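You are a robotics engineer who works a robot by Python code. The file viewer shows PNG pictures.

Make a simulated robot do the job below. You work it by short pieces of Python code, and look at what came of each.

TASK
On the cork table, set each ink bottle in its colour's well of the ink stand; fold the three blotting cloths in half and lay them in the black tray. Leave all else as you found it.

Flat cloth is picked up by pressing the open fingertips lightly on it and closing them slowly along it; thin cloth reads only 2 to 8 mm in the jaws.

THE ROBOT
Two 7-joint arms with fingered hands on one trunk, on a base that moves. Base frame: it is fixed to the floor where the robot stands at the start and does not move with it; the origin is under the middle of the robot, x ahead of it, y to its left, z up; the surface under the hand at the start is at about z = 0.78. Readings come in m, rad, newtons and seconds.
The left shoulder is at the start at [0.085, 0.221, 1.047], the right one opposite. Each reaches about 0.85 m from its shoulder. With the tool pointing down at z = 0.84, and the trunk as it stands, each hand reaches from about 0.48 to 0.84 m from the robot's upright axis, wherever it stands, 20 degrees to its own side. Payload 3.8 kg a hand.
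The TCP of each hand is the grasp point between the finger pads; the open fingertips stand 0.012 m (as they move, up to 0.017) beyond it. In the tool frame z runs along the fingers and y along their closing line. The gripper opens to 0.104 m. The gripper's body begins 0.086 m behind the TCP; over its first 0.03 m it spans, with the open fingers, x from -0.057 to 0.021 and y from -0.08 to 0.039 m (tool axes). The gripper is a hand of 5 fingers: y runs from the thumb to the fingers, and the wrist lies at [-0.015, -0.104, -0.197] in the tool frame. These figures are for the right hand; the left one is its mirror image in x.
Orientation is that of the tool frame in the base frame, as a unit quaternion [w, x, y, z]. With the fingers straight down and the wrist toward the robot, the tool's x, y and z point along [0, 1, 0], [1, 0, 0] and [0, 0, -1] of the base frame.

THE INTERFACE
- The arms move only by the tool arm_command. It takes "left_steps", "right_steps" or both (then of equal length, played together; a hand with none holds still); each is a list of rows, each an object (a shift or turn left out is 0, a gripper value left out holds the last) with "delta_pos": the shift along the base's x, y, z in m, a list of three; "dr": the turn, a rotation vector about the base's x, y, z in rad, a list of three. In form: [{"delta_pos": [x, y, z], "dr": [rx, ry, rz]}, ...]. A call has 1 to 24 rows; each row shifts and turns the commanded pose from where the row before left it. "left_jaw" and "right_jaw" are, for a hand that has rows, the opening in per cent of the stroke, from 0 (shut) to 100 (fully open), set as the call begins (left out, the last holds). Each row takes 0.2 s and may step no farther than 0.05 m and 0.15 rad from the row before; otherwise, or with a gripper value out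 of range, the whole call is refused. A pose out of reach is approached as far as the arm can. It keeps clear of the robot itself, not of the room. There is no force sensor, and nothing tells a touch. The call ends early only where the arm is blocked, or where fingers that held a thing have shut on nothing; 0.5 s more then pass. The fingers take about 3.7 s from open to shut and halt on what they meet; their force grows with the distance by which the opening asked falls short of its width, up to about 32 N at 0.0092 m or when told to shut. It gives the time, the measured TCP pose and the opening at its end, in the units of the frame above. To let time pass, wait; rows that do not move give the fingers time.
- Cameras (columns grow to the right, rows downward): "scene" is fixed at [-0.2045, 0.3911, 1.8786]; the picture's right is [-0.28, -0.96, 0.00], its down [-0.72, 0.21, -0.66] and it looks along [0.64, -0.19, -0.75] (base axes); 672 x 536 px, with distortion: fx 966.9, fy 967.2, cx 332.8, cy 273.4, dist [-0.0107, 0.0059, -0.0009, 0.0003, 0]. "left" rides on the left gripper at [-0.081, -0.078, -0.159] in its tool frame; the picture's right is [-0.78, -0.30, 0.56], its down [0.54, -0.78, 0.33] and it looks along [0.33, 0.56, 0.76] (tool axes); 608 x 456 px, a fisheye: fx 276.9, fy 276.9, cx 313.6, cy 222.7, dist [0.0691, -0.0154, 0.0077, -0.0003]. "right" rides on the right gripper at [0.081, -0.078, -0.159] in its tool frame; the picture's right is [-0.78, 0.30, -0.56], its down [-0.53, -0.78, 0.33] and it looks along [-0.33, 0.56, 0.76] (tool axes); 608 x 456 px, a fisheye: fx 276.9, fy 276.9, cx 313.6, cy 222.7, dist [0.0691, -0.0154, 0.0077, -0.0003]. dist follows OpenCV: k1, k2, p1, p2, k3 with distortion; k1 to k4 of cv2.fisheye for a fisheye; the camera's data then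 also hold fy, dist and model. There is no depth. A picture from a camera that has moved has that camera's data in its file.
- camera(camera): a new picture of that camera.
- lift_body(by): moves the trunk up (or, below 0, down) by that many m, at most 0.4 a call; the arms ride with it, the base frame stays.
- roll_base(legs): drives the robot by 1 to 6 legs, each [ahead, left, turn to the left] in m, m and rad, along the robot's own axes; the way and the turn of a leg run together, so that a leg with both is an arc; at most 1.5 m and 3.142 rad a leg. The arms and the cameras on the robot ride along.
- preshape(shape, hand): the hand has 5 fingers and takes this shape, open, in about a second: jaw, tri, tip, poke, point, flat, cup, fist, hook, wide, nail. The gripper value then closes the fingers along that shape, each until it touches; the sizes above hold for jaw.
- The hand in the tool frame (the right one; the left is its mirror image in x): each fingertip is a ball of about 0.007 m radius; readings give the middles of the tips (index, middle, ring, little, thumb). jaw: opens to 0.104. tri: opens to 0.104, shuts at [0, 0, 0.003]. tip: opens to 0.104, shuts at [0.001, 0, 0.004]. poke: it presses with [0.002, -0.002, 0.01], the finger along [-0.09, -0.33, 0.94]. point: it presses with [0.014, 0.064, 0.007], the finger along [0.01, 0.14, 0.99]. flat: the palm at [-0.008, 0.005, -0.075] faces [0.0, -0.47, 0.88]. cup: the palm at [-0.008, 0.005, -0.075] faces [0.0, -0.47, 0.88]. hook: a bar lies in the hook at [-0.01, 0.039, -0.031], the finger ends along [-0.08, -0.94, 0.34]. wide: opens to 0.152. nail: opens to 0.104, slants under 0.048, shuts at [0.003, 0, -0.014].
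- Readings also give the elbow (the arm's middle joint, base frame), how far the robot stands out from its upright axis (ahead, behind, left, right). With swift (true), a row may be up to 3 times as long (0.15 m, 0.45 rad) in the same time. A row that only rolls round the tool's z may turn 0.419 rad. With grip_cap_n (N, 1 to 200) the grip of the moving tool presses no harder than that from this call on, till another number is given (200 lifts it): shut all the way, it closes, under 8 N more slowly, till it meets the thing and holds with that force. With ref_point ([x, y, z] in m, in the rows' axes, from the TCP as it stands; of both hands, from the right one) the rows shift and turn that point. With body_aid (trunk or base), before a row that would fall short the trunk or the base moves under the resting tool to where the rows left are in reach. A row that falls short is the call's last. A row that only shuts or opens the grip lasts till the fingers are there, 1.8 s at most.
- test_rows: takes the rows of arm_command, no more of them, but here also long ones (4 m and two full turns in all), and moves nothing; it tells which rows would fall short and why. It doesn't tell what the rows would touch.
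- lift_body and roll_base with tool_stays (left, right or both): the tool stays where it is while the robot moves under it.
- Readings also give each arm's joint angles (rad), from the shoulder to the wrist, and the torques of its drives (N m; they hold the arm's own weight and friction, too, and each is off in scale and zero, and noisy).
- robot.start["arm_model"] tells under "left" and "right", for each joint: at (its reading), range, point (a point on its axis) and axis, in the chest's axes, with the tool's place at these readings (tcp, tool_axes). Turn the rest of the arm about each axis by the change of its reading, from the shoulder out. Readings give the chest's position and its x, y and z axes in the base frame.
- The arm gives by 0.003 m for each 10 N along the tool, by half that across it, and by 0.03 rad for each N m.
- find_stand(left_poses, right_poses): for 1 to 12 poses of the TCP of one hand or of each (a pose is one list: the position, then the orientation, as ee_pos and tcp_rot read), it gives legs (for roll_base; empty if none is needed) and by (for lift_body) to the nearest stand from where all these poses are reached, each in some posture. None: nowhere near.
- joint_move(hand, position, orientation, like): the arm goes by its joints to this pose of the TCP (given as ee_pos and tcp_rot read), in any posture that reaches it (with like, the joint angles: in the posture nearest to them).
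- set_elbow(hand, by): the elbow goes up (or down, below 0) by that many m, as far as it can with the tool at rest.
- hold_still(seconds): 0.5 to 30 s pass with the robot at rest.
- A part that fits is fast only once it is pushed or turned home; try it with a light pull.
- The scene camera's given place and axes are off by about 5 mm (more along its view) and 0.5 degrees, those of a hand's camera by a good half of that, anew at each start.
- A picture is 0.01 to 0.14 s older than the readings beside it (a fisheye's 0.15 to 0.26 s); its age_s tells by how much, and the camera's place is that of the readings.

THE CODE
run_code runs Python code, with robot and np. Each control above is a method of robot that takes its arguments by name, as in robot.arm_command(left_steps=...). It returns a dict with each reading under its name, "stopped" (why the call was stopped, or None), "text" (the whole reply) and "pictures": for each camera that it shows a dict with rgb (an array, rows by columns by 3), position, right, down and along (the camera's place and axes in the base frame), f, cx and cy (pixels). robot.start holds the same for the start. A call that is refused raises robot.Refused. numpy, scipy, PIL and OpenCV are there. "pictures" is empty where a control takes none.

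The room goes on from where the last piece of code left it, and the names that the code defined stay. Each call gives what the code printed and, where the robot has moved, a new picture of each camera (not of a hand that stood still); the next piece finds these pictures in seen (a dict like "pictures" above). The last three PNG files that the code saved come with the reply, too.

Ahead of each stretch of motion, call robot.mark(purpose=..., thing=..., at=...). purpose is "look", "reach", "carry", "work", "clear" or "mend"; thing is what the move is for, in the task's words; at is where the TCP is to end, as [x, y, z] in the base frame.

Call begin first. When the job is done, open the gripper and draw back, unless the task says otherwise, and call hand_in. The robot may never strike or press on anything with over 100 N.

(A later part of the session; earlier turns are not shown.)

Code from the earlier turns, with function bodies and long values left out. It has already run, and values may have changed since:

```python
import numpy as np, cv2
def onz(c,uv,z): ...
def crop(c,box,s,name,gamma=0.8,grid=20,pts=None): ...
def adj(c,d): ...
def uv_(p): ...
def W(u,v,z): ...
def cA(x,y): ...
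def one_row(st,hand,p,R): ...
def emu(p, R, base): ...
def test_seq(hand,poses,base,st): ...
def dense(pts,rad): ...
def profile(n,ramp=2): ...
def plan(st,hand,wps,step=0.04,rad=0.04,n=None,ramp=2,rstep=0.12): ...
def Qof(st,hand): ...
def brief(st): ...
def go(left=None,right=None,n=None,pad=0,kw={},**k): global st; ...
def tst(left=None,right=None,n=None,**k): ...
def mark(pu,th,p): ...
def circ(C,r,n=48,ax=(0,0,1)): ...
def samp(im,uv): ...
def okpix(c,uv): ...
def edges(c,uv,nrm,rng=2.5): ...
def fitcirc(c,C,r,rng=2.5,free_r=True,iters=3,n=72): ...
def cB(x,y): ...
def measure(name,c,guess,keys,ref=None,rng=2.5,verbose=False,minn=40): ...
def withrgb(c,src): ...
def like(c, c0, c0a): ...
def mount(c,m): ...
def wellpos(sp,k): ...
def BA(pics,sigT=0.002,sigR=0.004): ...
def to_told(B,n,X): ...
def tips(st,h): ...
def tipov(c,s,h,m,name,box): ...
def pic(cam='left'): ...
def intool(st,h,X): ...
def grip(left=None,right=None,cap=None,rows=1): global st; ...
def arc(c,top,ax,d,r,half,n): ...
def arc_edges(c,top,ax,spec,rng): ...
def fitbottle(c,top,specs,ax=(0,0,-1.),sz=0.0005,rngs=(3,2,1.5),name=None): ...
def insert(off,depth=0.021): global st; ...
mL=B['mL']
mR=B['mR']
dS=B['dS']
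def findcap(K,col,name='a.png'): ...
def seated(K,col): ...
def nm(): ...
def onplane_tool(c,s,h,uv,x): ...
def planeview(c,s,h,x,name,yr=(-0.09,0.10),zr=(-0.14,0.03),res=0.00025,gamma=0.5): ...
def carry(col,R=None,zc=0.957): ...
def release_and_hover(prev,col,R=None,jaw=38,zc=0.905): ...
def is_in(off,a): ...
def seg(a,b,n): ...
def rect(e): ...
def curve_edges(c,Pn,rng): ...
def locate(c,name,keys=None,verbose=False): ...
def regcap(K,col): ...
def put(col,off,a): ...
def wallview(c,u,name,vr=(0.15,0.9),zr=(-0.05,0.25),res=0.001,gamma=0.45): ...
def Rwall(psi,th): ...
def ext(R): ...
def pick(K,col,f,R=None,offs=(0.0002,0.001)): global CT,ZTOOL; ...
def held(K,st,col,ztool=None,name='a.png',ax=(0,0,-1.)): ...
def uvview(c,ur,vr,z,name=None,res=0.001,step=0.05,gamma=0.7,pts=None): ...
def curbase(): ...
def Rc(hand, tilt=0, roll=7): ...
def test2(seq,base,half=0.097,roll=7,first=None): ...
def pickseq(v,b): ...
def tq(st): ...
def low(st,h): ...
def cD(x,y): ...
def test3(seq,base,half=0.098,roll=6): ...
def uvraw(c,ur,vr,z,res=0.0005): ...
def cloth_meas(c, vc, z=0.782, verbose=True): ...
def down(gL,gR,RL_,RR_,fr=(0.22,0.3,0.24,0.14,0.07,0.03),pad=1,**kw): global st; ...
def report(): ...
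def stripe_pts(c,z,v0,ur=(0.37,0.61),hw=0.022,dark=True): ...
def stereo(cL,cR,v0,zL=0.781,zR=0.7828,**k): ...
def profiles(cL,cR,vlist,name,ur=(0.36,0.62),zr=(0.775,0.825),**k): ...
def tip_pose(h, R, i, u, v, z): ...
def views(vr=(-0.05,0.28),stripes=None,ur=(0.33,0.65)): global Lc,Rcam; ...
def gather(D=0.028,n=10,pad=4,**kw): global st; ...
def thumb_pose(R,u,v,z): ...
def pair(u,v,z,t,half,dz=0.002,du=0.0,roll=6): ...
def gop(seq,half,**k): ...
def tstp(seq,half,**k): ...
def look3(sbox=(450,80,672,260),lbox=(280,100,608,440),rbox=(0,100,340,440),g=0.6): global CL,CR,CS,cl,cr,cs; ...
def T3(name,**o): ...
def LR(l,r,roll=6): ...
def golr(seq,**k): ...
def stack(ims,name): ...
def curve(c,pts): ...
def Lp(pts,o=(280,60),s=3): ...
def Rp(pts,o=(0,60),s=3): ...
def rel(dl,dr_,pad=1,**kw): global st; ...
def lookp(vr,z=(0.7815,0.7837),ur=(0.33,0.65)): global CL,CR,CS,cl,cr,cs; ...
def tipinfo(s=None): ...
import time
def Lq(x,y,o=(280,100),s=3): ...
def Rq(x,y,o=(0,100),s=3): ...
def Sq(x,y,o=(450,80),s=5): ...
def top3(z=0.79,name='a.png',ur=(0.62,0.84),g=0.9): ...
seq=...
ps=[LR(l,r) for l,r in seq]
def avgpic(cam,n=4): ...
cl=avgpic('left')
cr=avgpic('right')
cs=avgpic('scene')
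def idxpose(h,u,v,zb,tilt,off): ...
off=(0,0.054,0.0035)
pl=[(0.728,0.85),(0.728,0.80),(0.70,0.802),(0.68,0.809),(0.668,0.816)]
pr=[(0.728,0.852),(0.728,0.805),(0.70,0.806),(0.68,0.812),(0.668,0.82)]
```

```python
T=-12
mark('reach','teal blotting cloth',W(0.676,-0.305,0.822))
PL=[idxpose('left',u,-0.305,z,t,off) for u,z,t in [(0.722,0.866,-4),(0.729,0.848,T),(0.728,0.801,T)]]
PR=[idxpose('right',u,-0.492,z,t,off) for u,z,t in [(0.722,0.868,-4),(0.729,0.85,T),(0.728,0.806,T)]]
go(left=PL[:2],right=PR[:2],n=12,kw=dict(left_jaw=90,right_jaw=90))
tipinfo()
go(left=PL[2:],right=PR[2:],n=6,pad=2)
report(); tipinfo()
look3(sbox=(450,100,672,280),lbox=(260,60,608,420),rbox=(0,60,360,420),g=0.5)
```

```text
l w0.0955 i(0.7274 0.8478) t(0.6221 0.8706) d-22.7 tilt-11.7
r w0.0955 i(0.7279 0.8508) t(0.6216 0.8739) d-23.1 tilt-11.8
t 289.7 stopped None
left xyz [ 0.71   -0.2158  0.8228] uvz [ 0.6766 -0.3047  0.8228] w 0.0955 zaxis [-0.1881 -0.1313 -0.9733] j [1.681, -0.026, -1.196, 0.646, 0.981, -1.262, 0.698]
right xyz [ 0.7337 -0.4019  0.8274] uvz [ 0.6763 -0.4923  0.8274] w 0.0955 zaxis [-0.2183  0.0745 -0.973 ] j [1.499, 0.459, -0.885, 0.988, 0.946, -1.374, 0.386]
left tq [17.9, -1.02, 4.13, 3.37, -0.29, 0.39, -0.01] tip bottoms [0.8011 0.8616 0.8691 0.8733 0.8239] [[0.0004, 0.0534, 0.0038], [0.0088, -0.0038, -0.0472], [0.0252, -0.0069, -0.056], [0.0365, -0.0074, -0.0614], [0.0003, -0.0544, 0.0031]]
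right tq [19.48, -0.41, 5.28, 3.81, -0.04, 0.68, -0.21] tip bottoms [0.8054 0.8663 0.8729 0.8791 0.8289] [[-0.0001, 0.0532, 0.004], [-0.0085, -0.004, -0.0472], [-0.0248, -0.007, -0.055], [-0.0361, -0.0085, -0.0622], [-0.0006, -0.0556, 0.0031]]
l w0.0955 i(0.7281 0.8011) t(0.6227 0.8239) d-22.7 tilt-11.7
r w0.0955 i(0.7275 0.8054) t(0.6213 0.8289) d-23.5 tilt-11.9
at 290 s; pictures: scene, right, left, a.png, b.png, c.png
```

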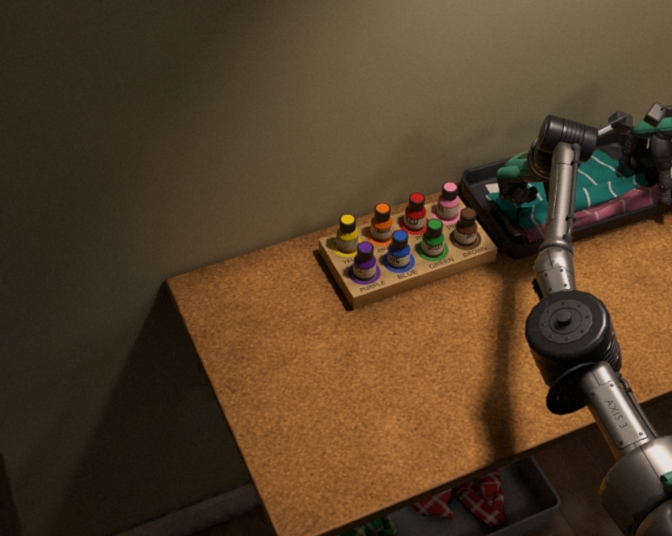

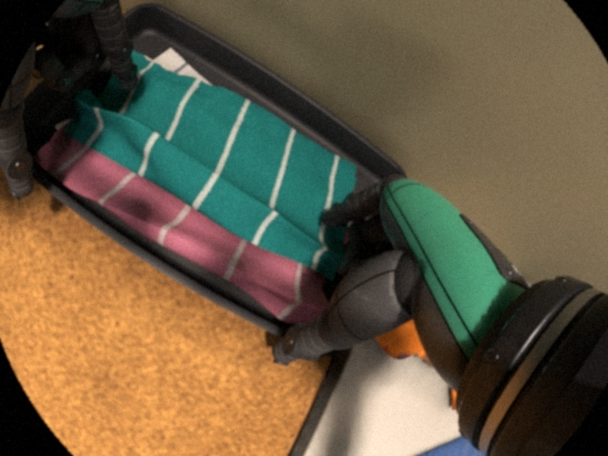

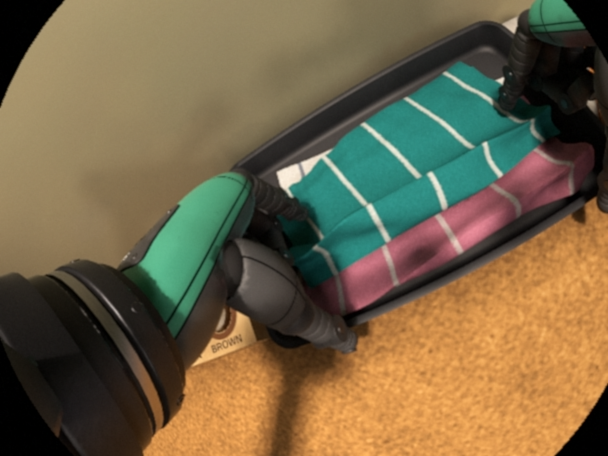

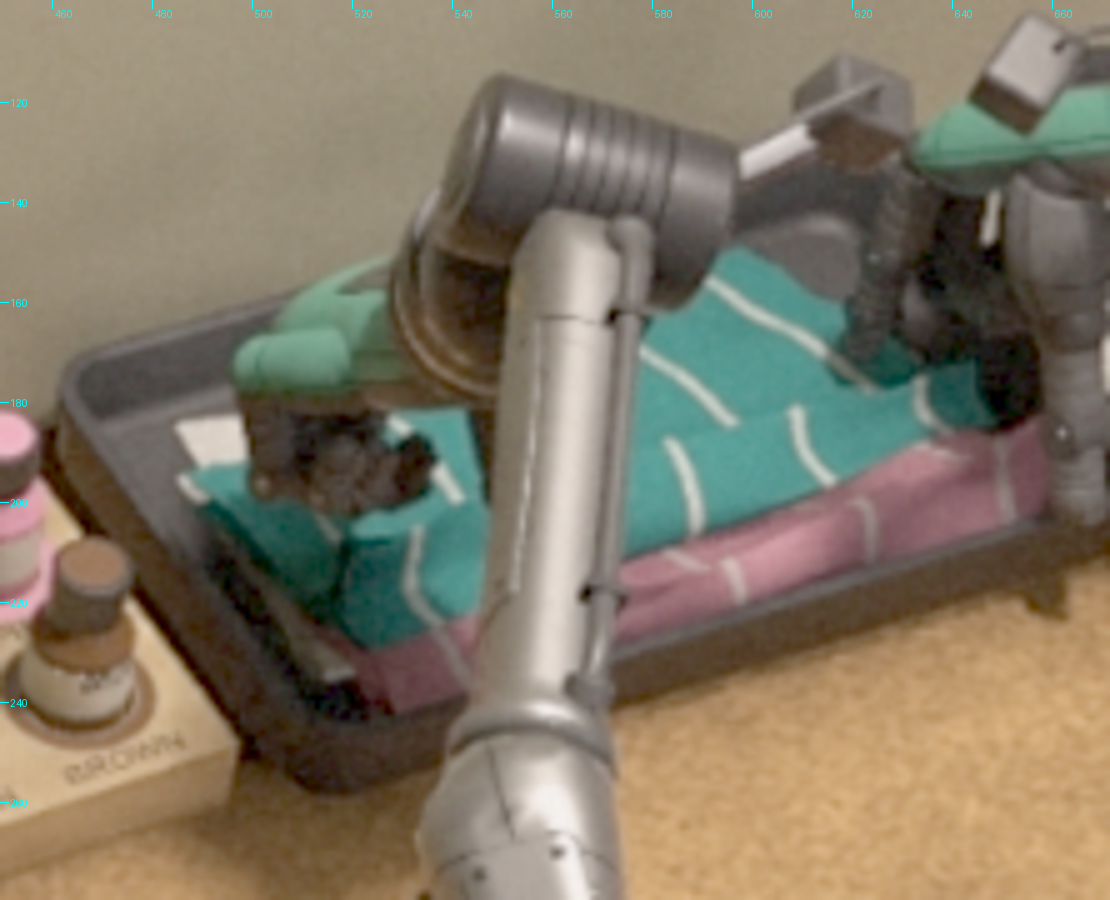

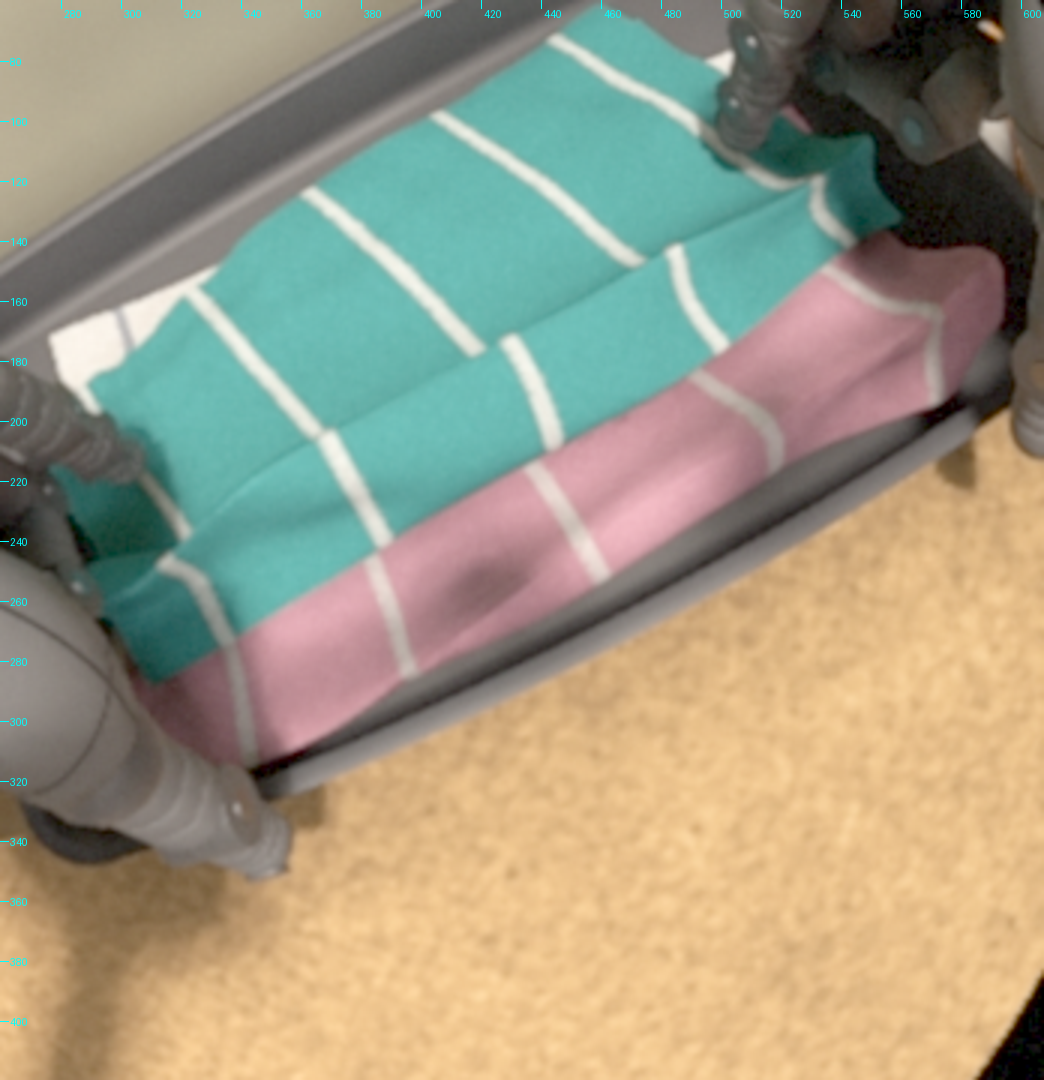

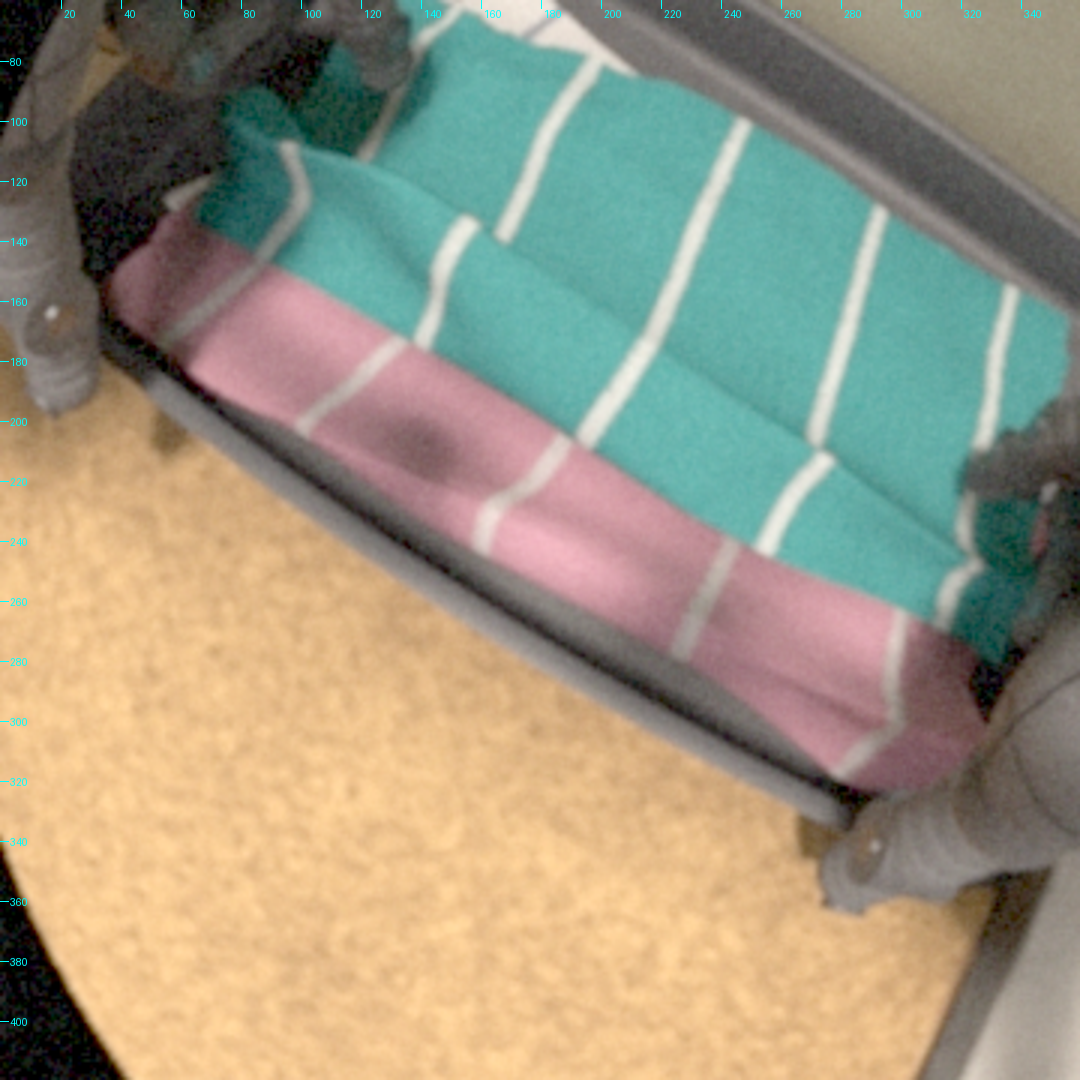

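```python
mark('work','teal blotting cloth',W(0.628,-0.305,0.83))
PL=[idxpose('left',u,-0.305,z,T,off) for u,z in [(0.715,0.799),(0.70,0.801),(0.68,0.806)]]
PR=[idxpose('right',u,-0.492,z,T,off) for u,z in [(0.715,0.803),(0.70,0.804),(0.68,0.809)]]
go(left=PL,right=PR,step=0.006,pad=2)
tipinfo(); time.sleep(0.4)
look3(sbox=(450,100,672,280),lbox=(260,40,608,380),rbox=(0,40,360,380),g=0.5)
```

```text
l w0.0955 i(0.6796 0.8056) t(0.5743 0.8288) d-23.2 tilt-12.0
r w0.0955 i(0.6801 0.8081) t(0.5733 0.8318) d-23.6 tilt-12.0
at 292 s; pictures: scene, right, left, a.png, b.png, c.png
```

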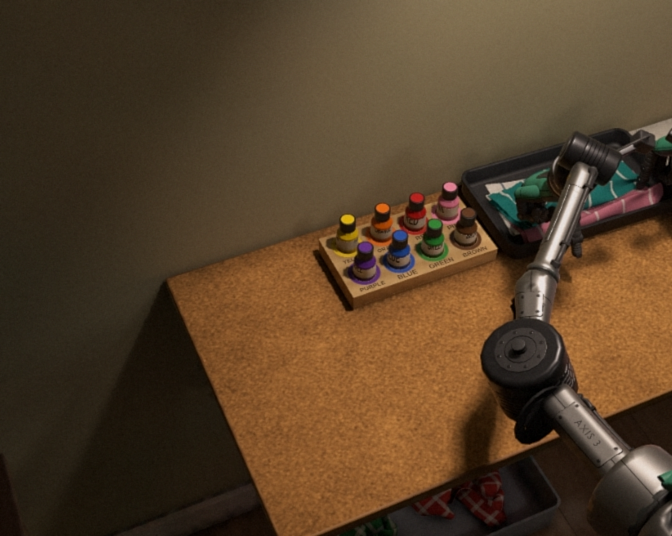

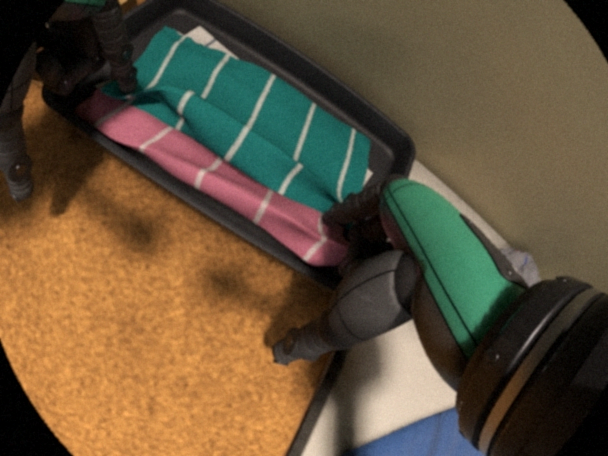

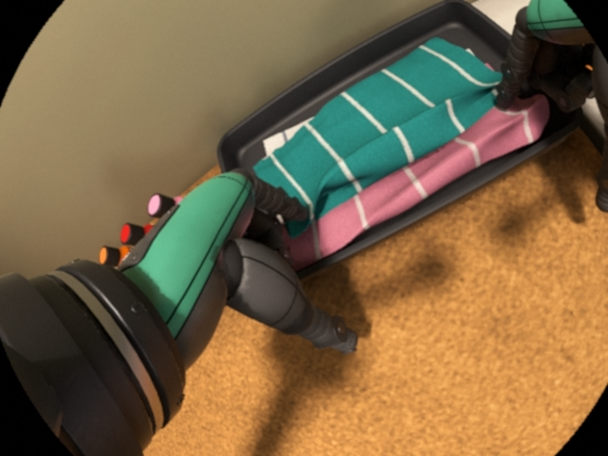

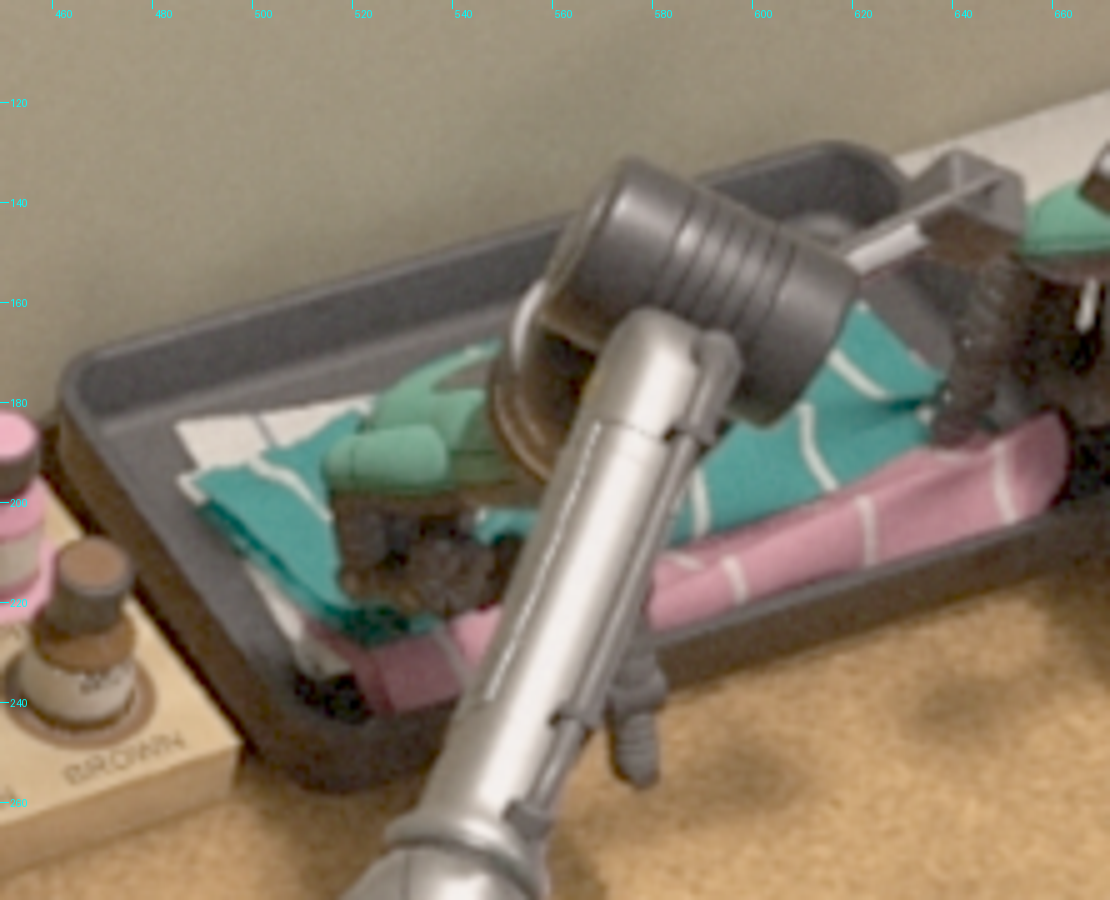

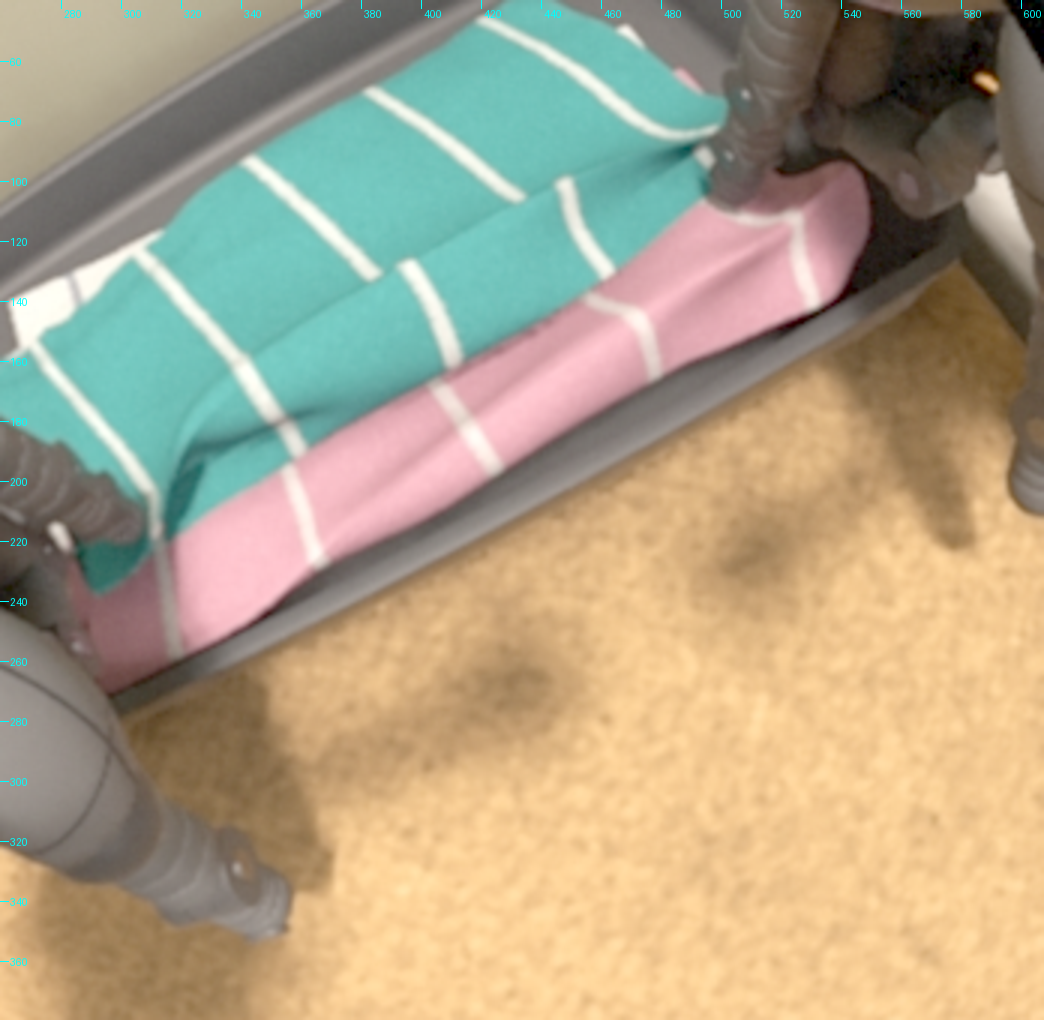

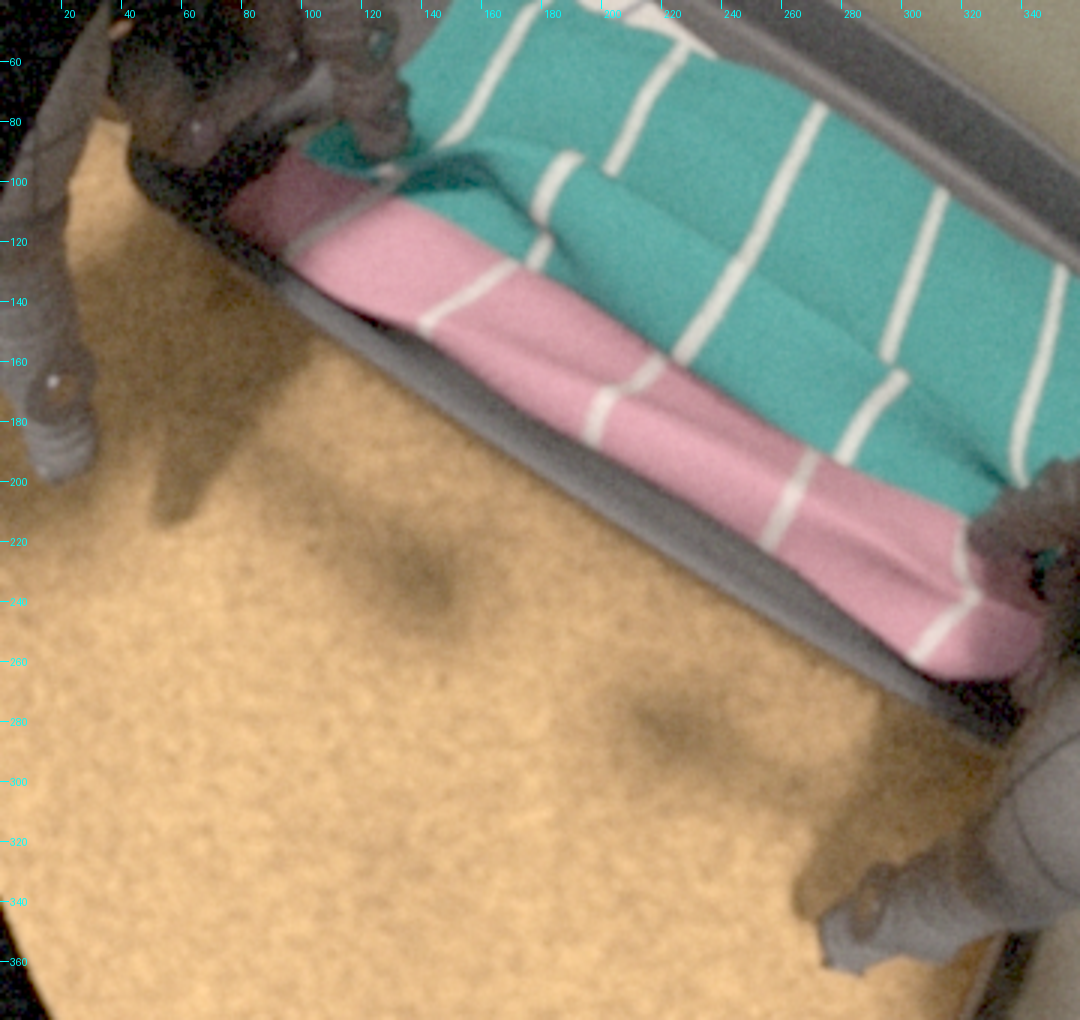

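```python
PL=[idxpose('left',0.679,-0.305,0.845,T,off)]; PR=[idxpose('right',0.68,-0.492,0.845,T,off)]
go(left=PL,right=PR,n=5,pad=2)
tipinfo(); time.sleep(1.0)
cl=avgpic('left'); cr=avgpic('right'); cs=avgpic('scene')
CL=mount(cl,mL); CR=mount(cr,mR); CS=adj(cs,dS)
top3(0.805,g=0.6)
crop(cl,(260,40,580,300),4,'b.png',gamma=0.55); crop(cr,(40,40,380,300),4,'c.png',gamma=0.55)
```

```text
l w0.0955 i(0.6780 0.8455) t(0.5727 0.8687) d-23.1 tilt-11.9
r w0.0955 i(0.6796 0.8448) t(0.5728 0.8683) d-23.5 tilt-11.9
at 294 s; pictures: scene, right, left, a.png, b.png, c.png
```

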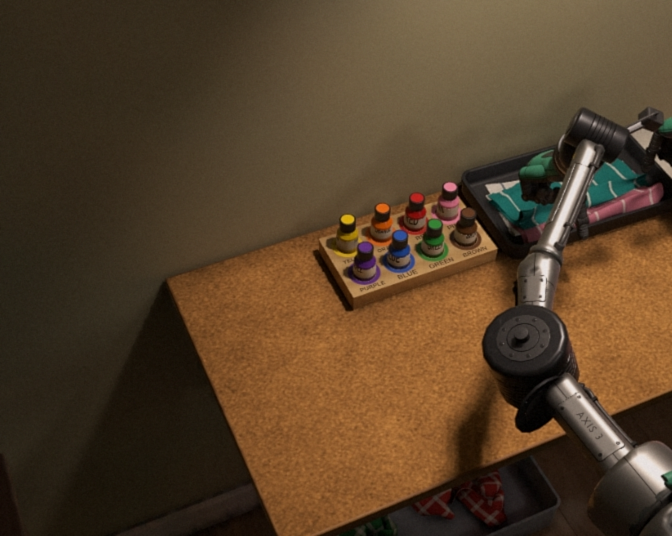

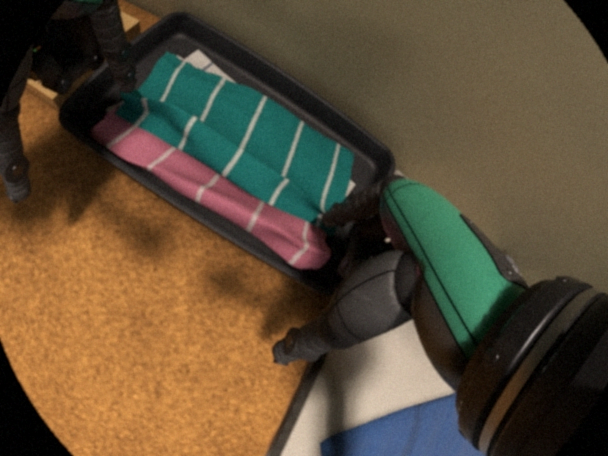

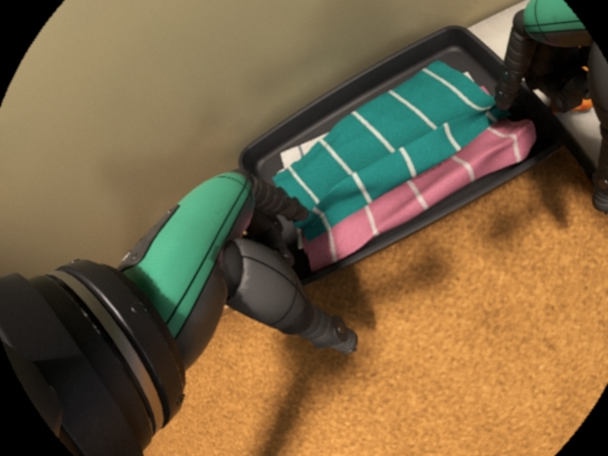

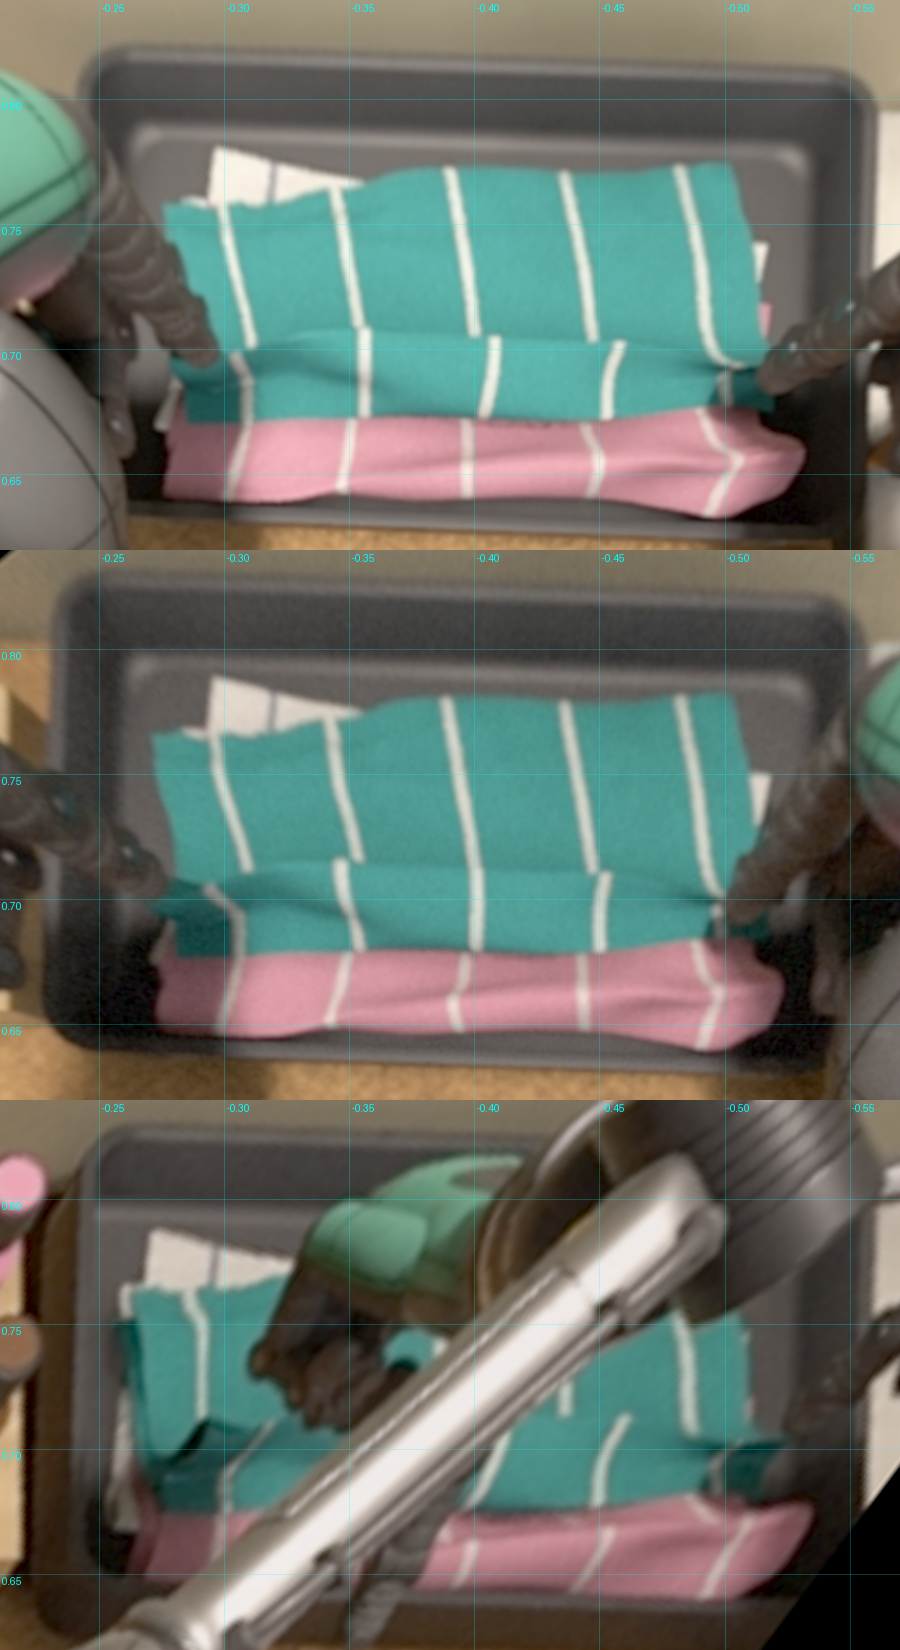

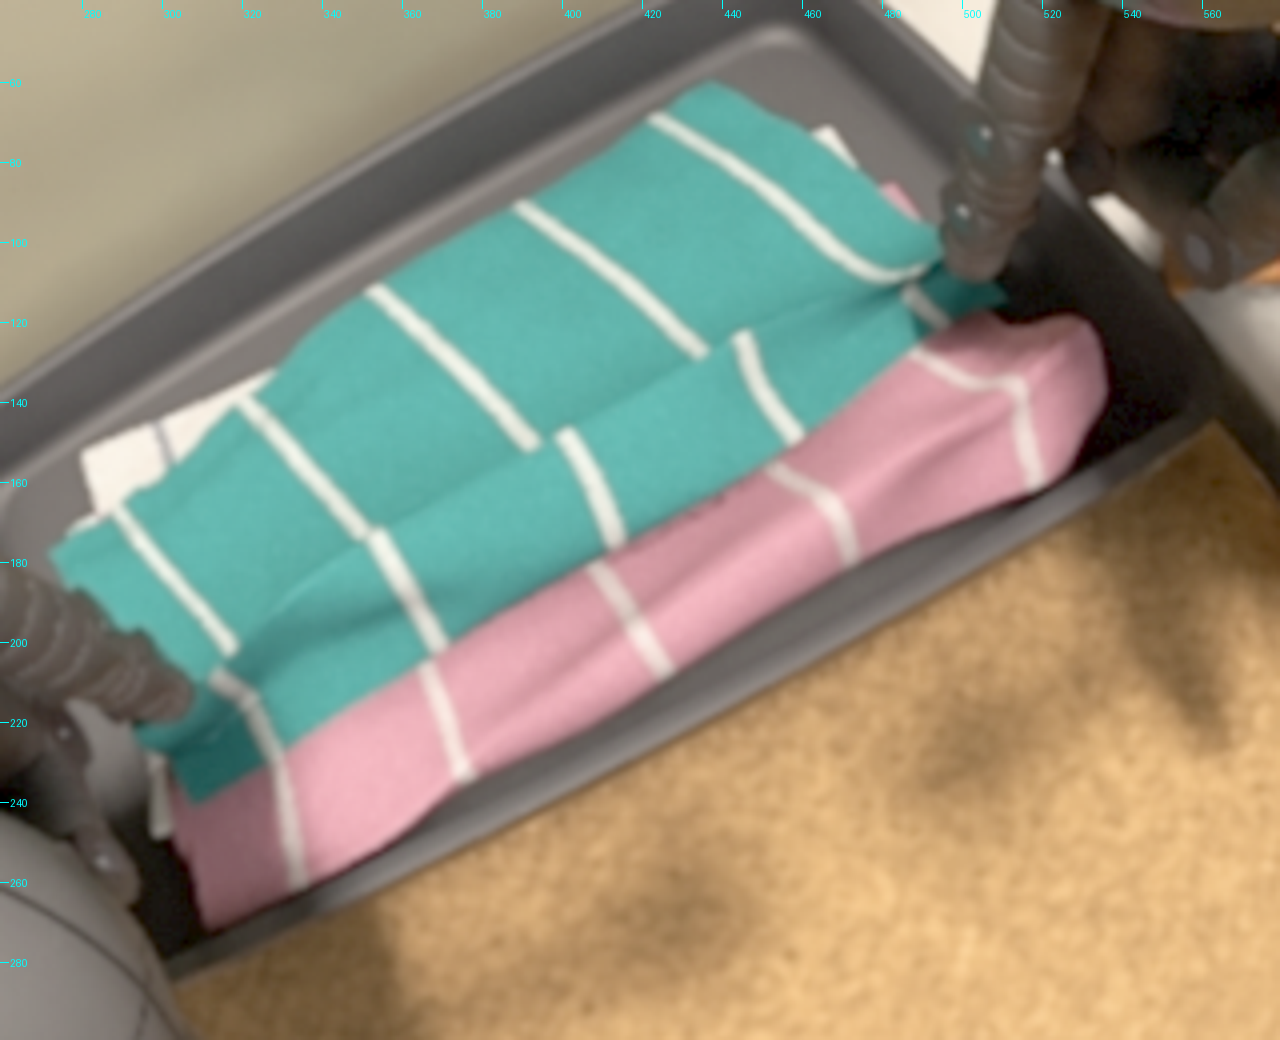

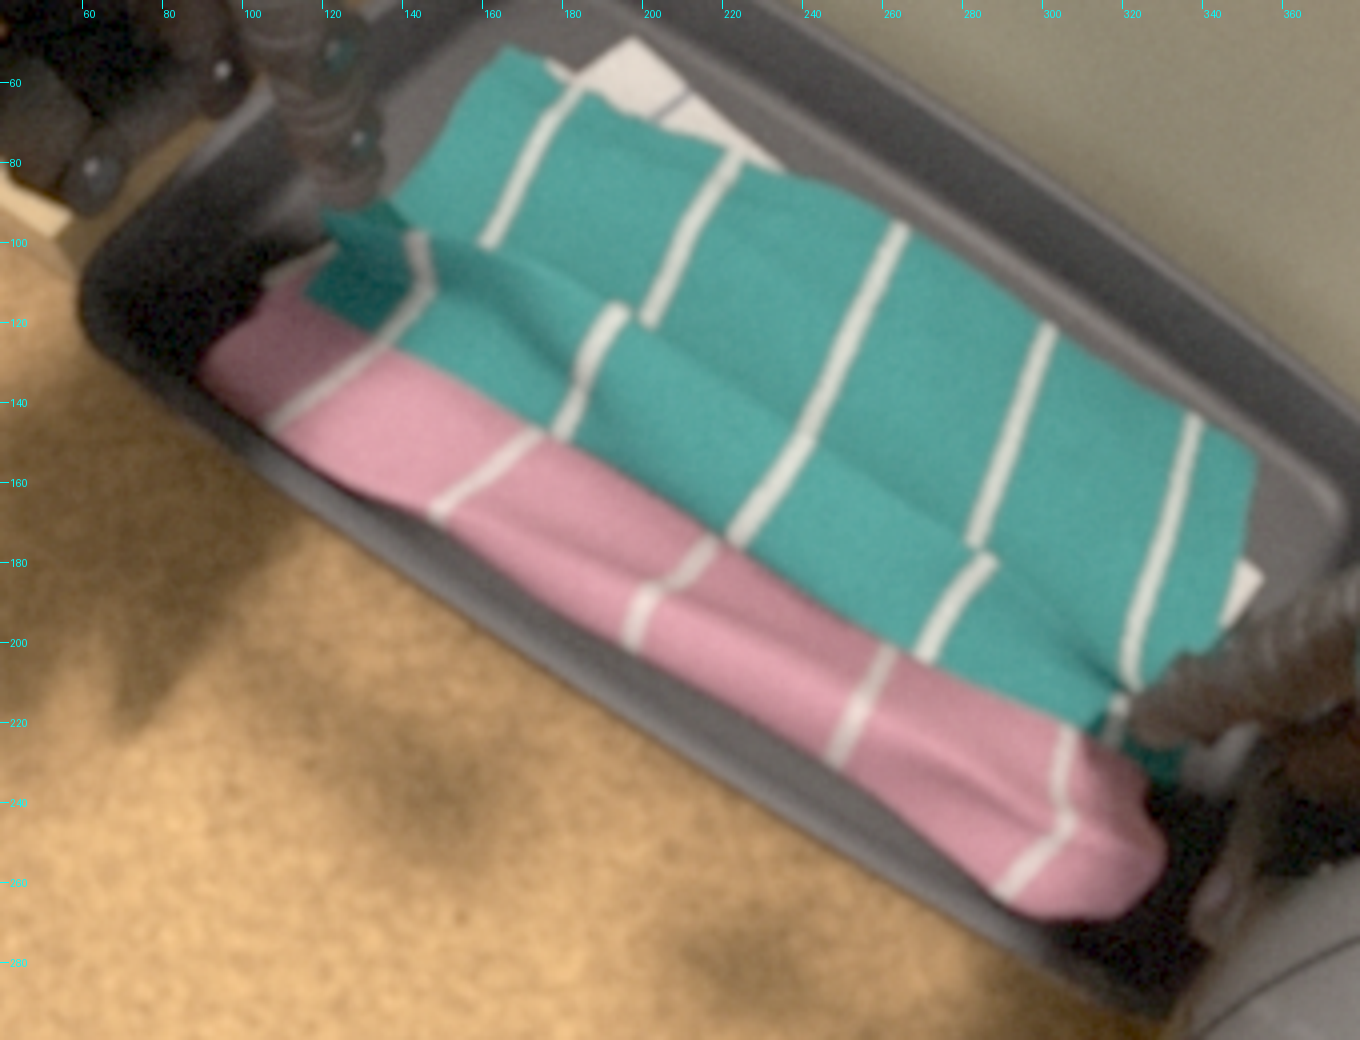

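```python
cs=avgpic('scene',8); CS=adj(cs,dS)
crop(cs,(478,180,548,245),16,'a.png',gamma=0.45,grid=5)
crop(cr,(95,45,215,150),10,'b.png',gamma=0.5,grid=5)
crop(cl,(260,140,340,250),10,'c.png',gamma=0.5,grid=5)
```

```text
at 294 s; pictures: a.png, b.png, c.png
```

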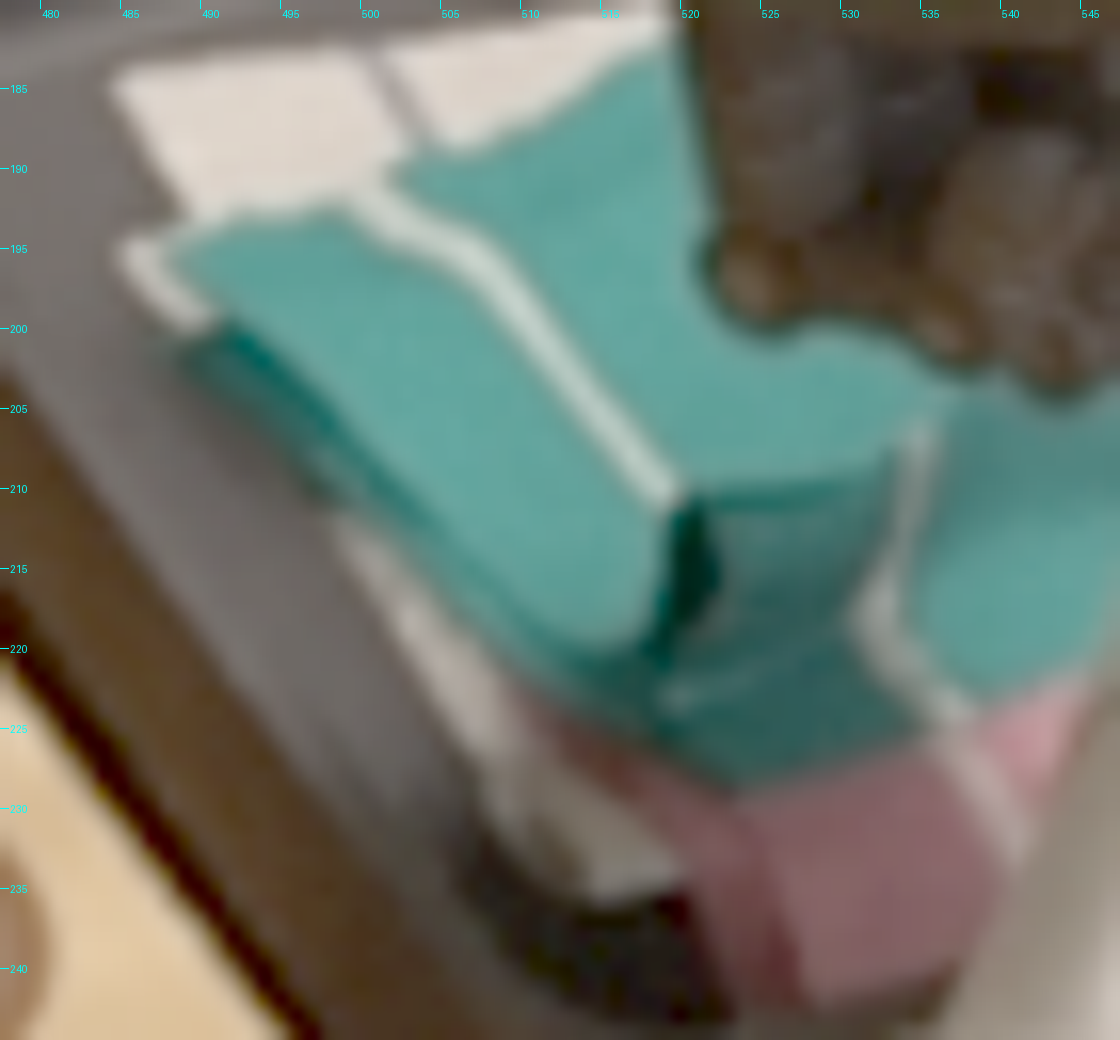

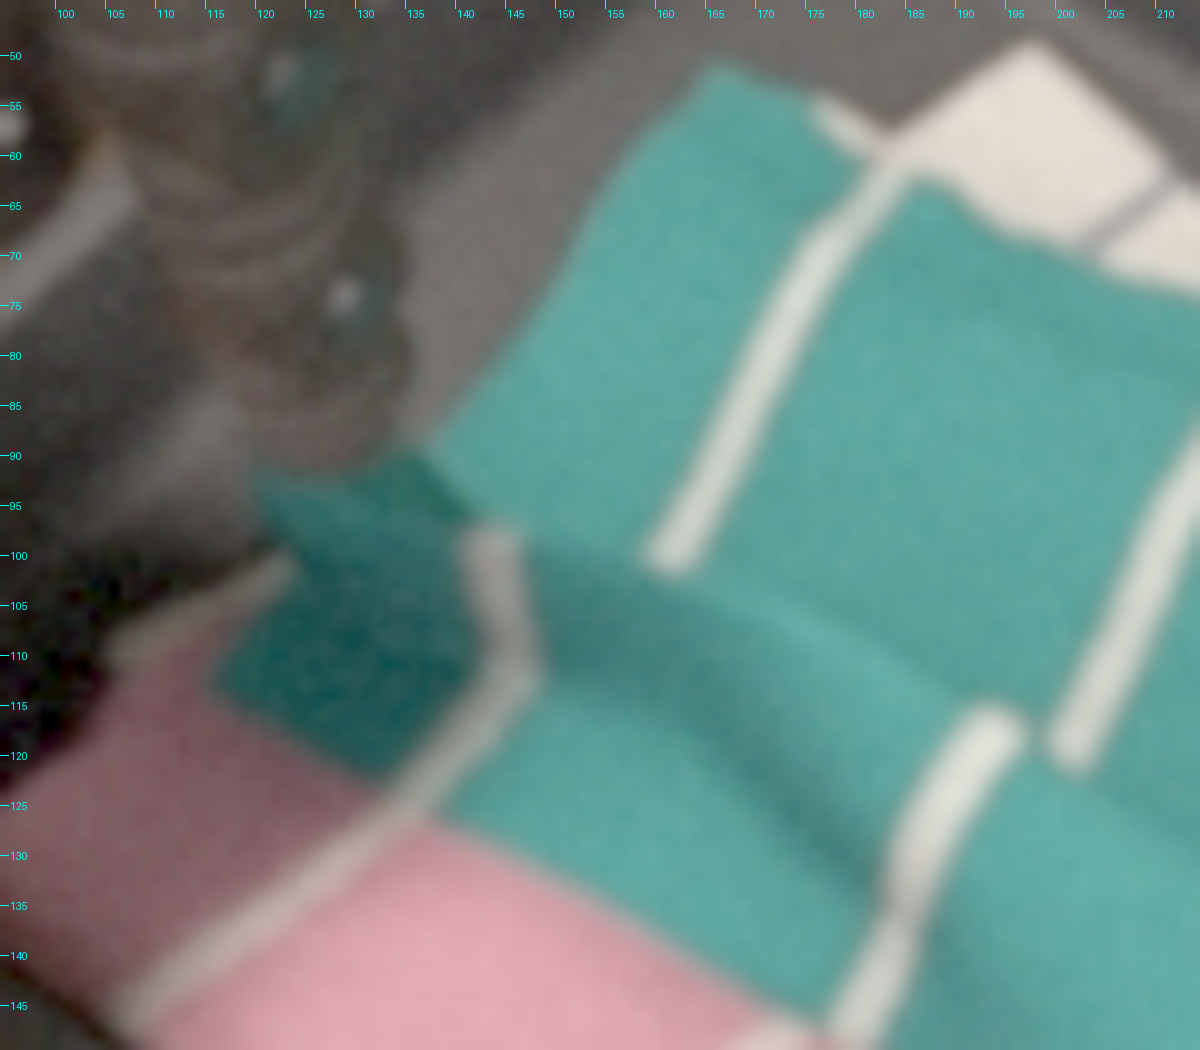

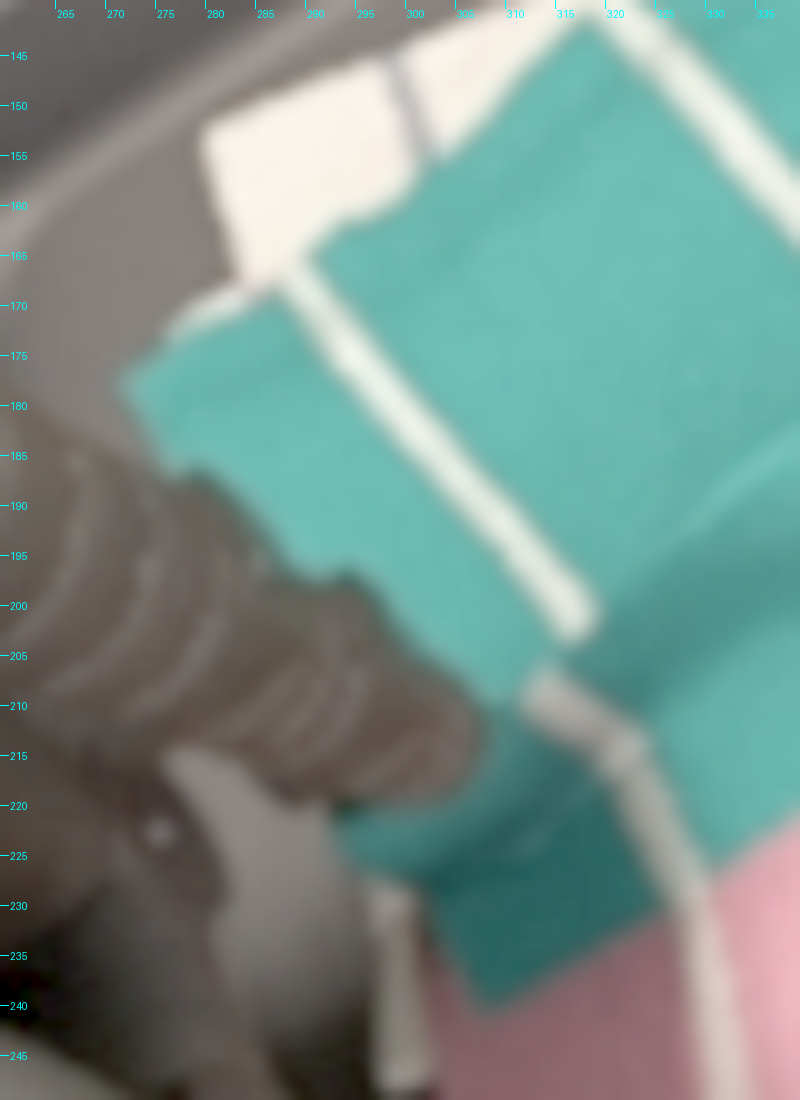

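```python
a1=T3('top corner',s=(487.5,195),r=(166,50.5),l=(271.5,177.5))
a2=T3('lobe tip',s=(523.3,229.3),r=(115.3,112.5),l=(308,241.3))
a3=T3('concave',s=(519,223),r=(124,101),l=(302.5,229))
a4=T3('flank',s=(522,215),r=(119.5,93),l=(293,222))
a5=T3('crest',s=(520,210.5),r=(135,89))
b1=T3('s1 end',s=(500.5,191.5),r=(184,60),l=(289,166))
b2=T3('s1 tip',s=(537,224),r=(135,125),l=(328.5,229))
b3=T3('s1 concave',s=(532,218),r=(146,112),l=(322,215))
b4=T3('s1 crest',s=(535,206),r=(143.5,97),l=(313.5,207))
T3('white corner',s=(484.5,184),r=(197.5,48.5),l=(279.5,152))
for z in (0.786,0.79,0.795,0.80):
    print(z,'bottom corner',np.round(uv_(onz(CS,[(488.5,201.3)],z)),4),'foot',np.round(uv_(onz(CS,[(514,220)],z)),4))
```

```text
top corner [[ 0.77   -0.2671  0.7958]] [0.0012 0.0054 0.0051]
lobe tip [[ 0.6778 -0.2781  0.7976]] [0.001  0.0047 0.0052]
concave [[ 0.6916 -0.2782  0.7993]] [0.001  0.0051 0.0053]
flank [[ 0.691  -0.2795  0.8178]] [0.0013 0.0032 0.0032]
crest [[ 0.704  -0.2833  0.8141]] [0.0014 0.0014]
s1 end [[ 0.7706 -0.2918  0.7944]] [0.0017 0.0061 0.0055]
s1 tip [[ 0.6779 -0.3034  0.7981]] [0.0014 0.0039 0.0051]
s1 concave [[ 0.6942 -0.3036  0.7978]] [0.001  0.0048 0.0048]
s1 crest [[ 0.6944 -0.305   0.8231]] [0.0011 0.0046 0.0051]
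white corner [[ 0.8065 -0.2846  0.7816]] [0.0011 0.0052 0.0053]
0.786 bottom corner [[ 0.7639 -0.2661  0.786 ]] foot [[ 0.7106 -0.2818  0.786 ]]
0.79 bottom corner [[ 0.7605 -0.2636  0.79  ]] foot [[ 0.7074 -0.2793  0.79  ]]
0.795 bottom corner [[ 0.7563 -0.2605  0.795 ]] foot [[ 0.7034 -0.276   0.795 ]]
0.8 bottom corner [[ 0.752  -0.2573  0.8   ]] foot [[ 0.6994 -0.2728  0.8   ]]
at 294 s; pictures: none, as the robot has not moved
```

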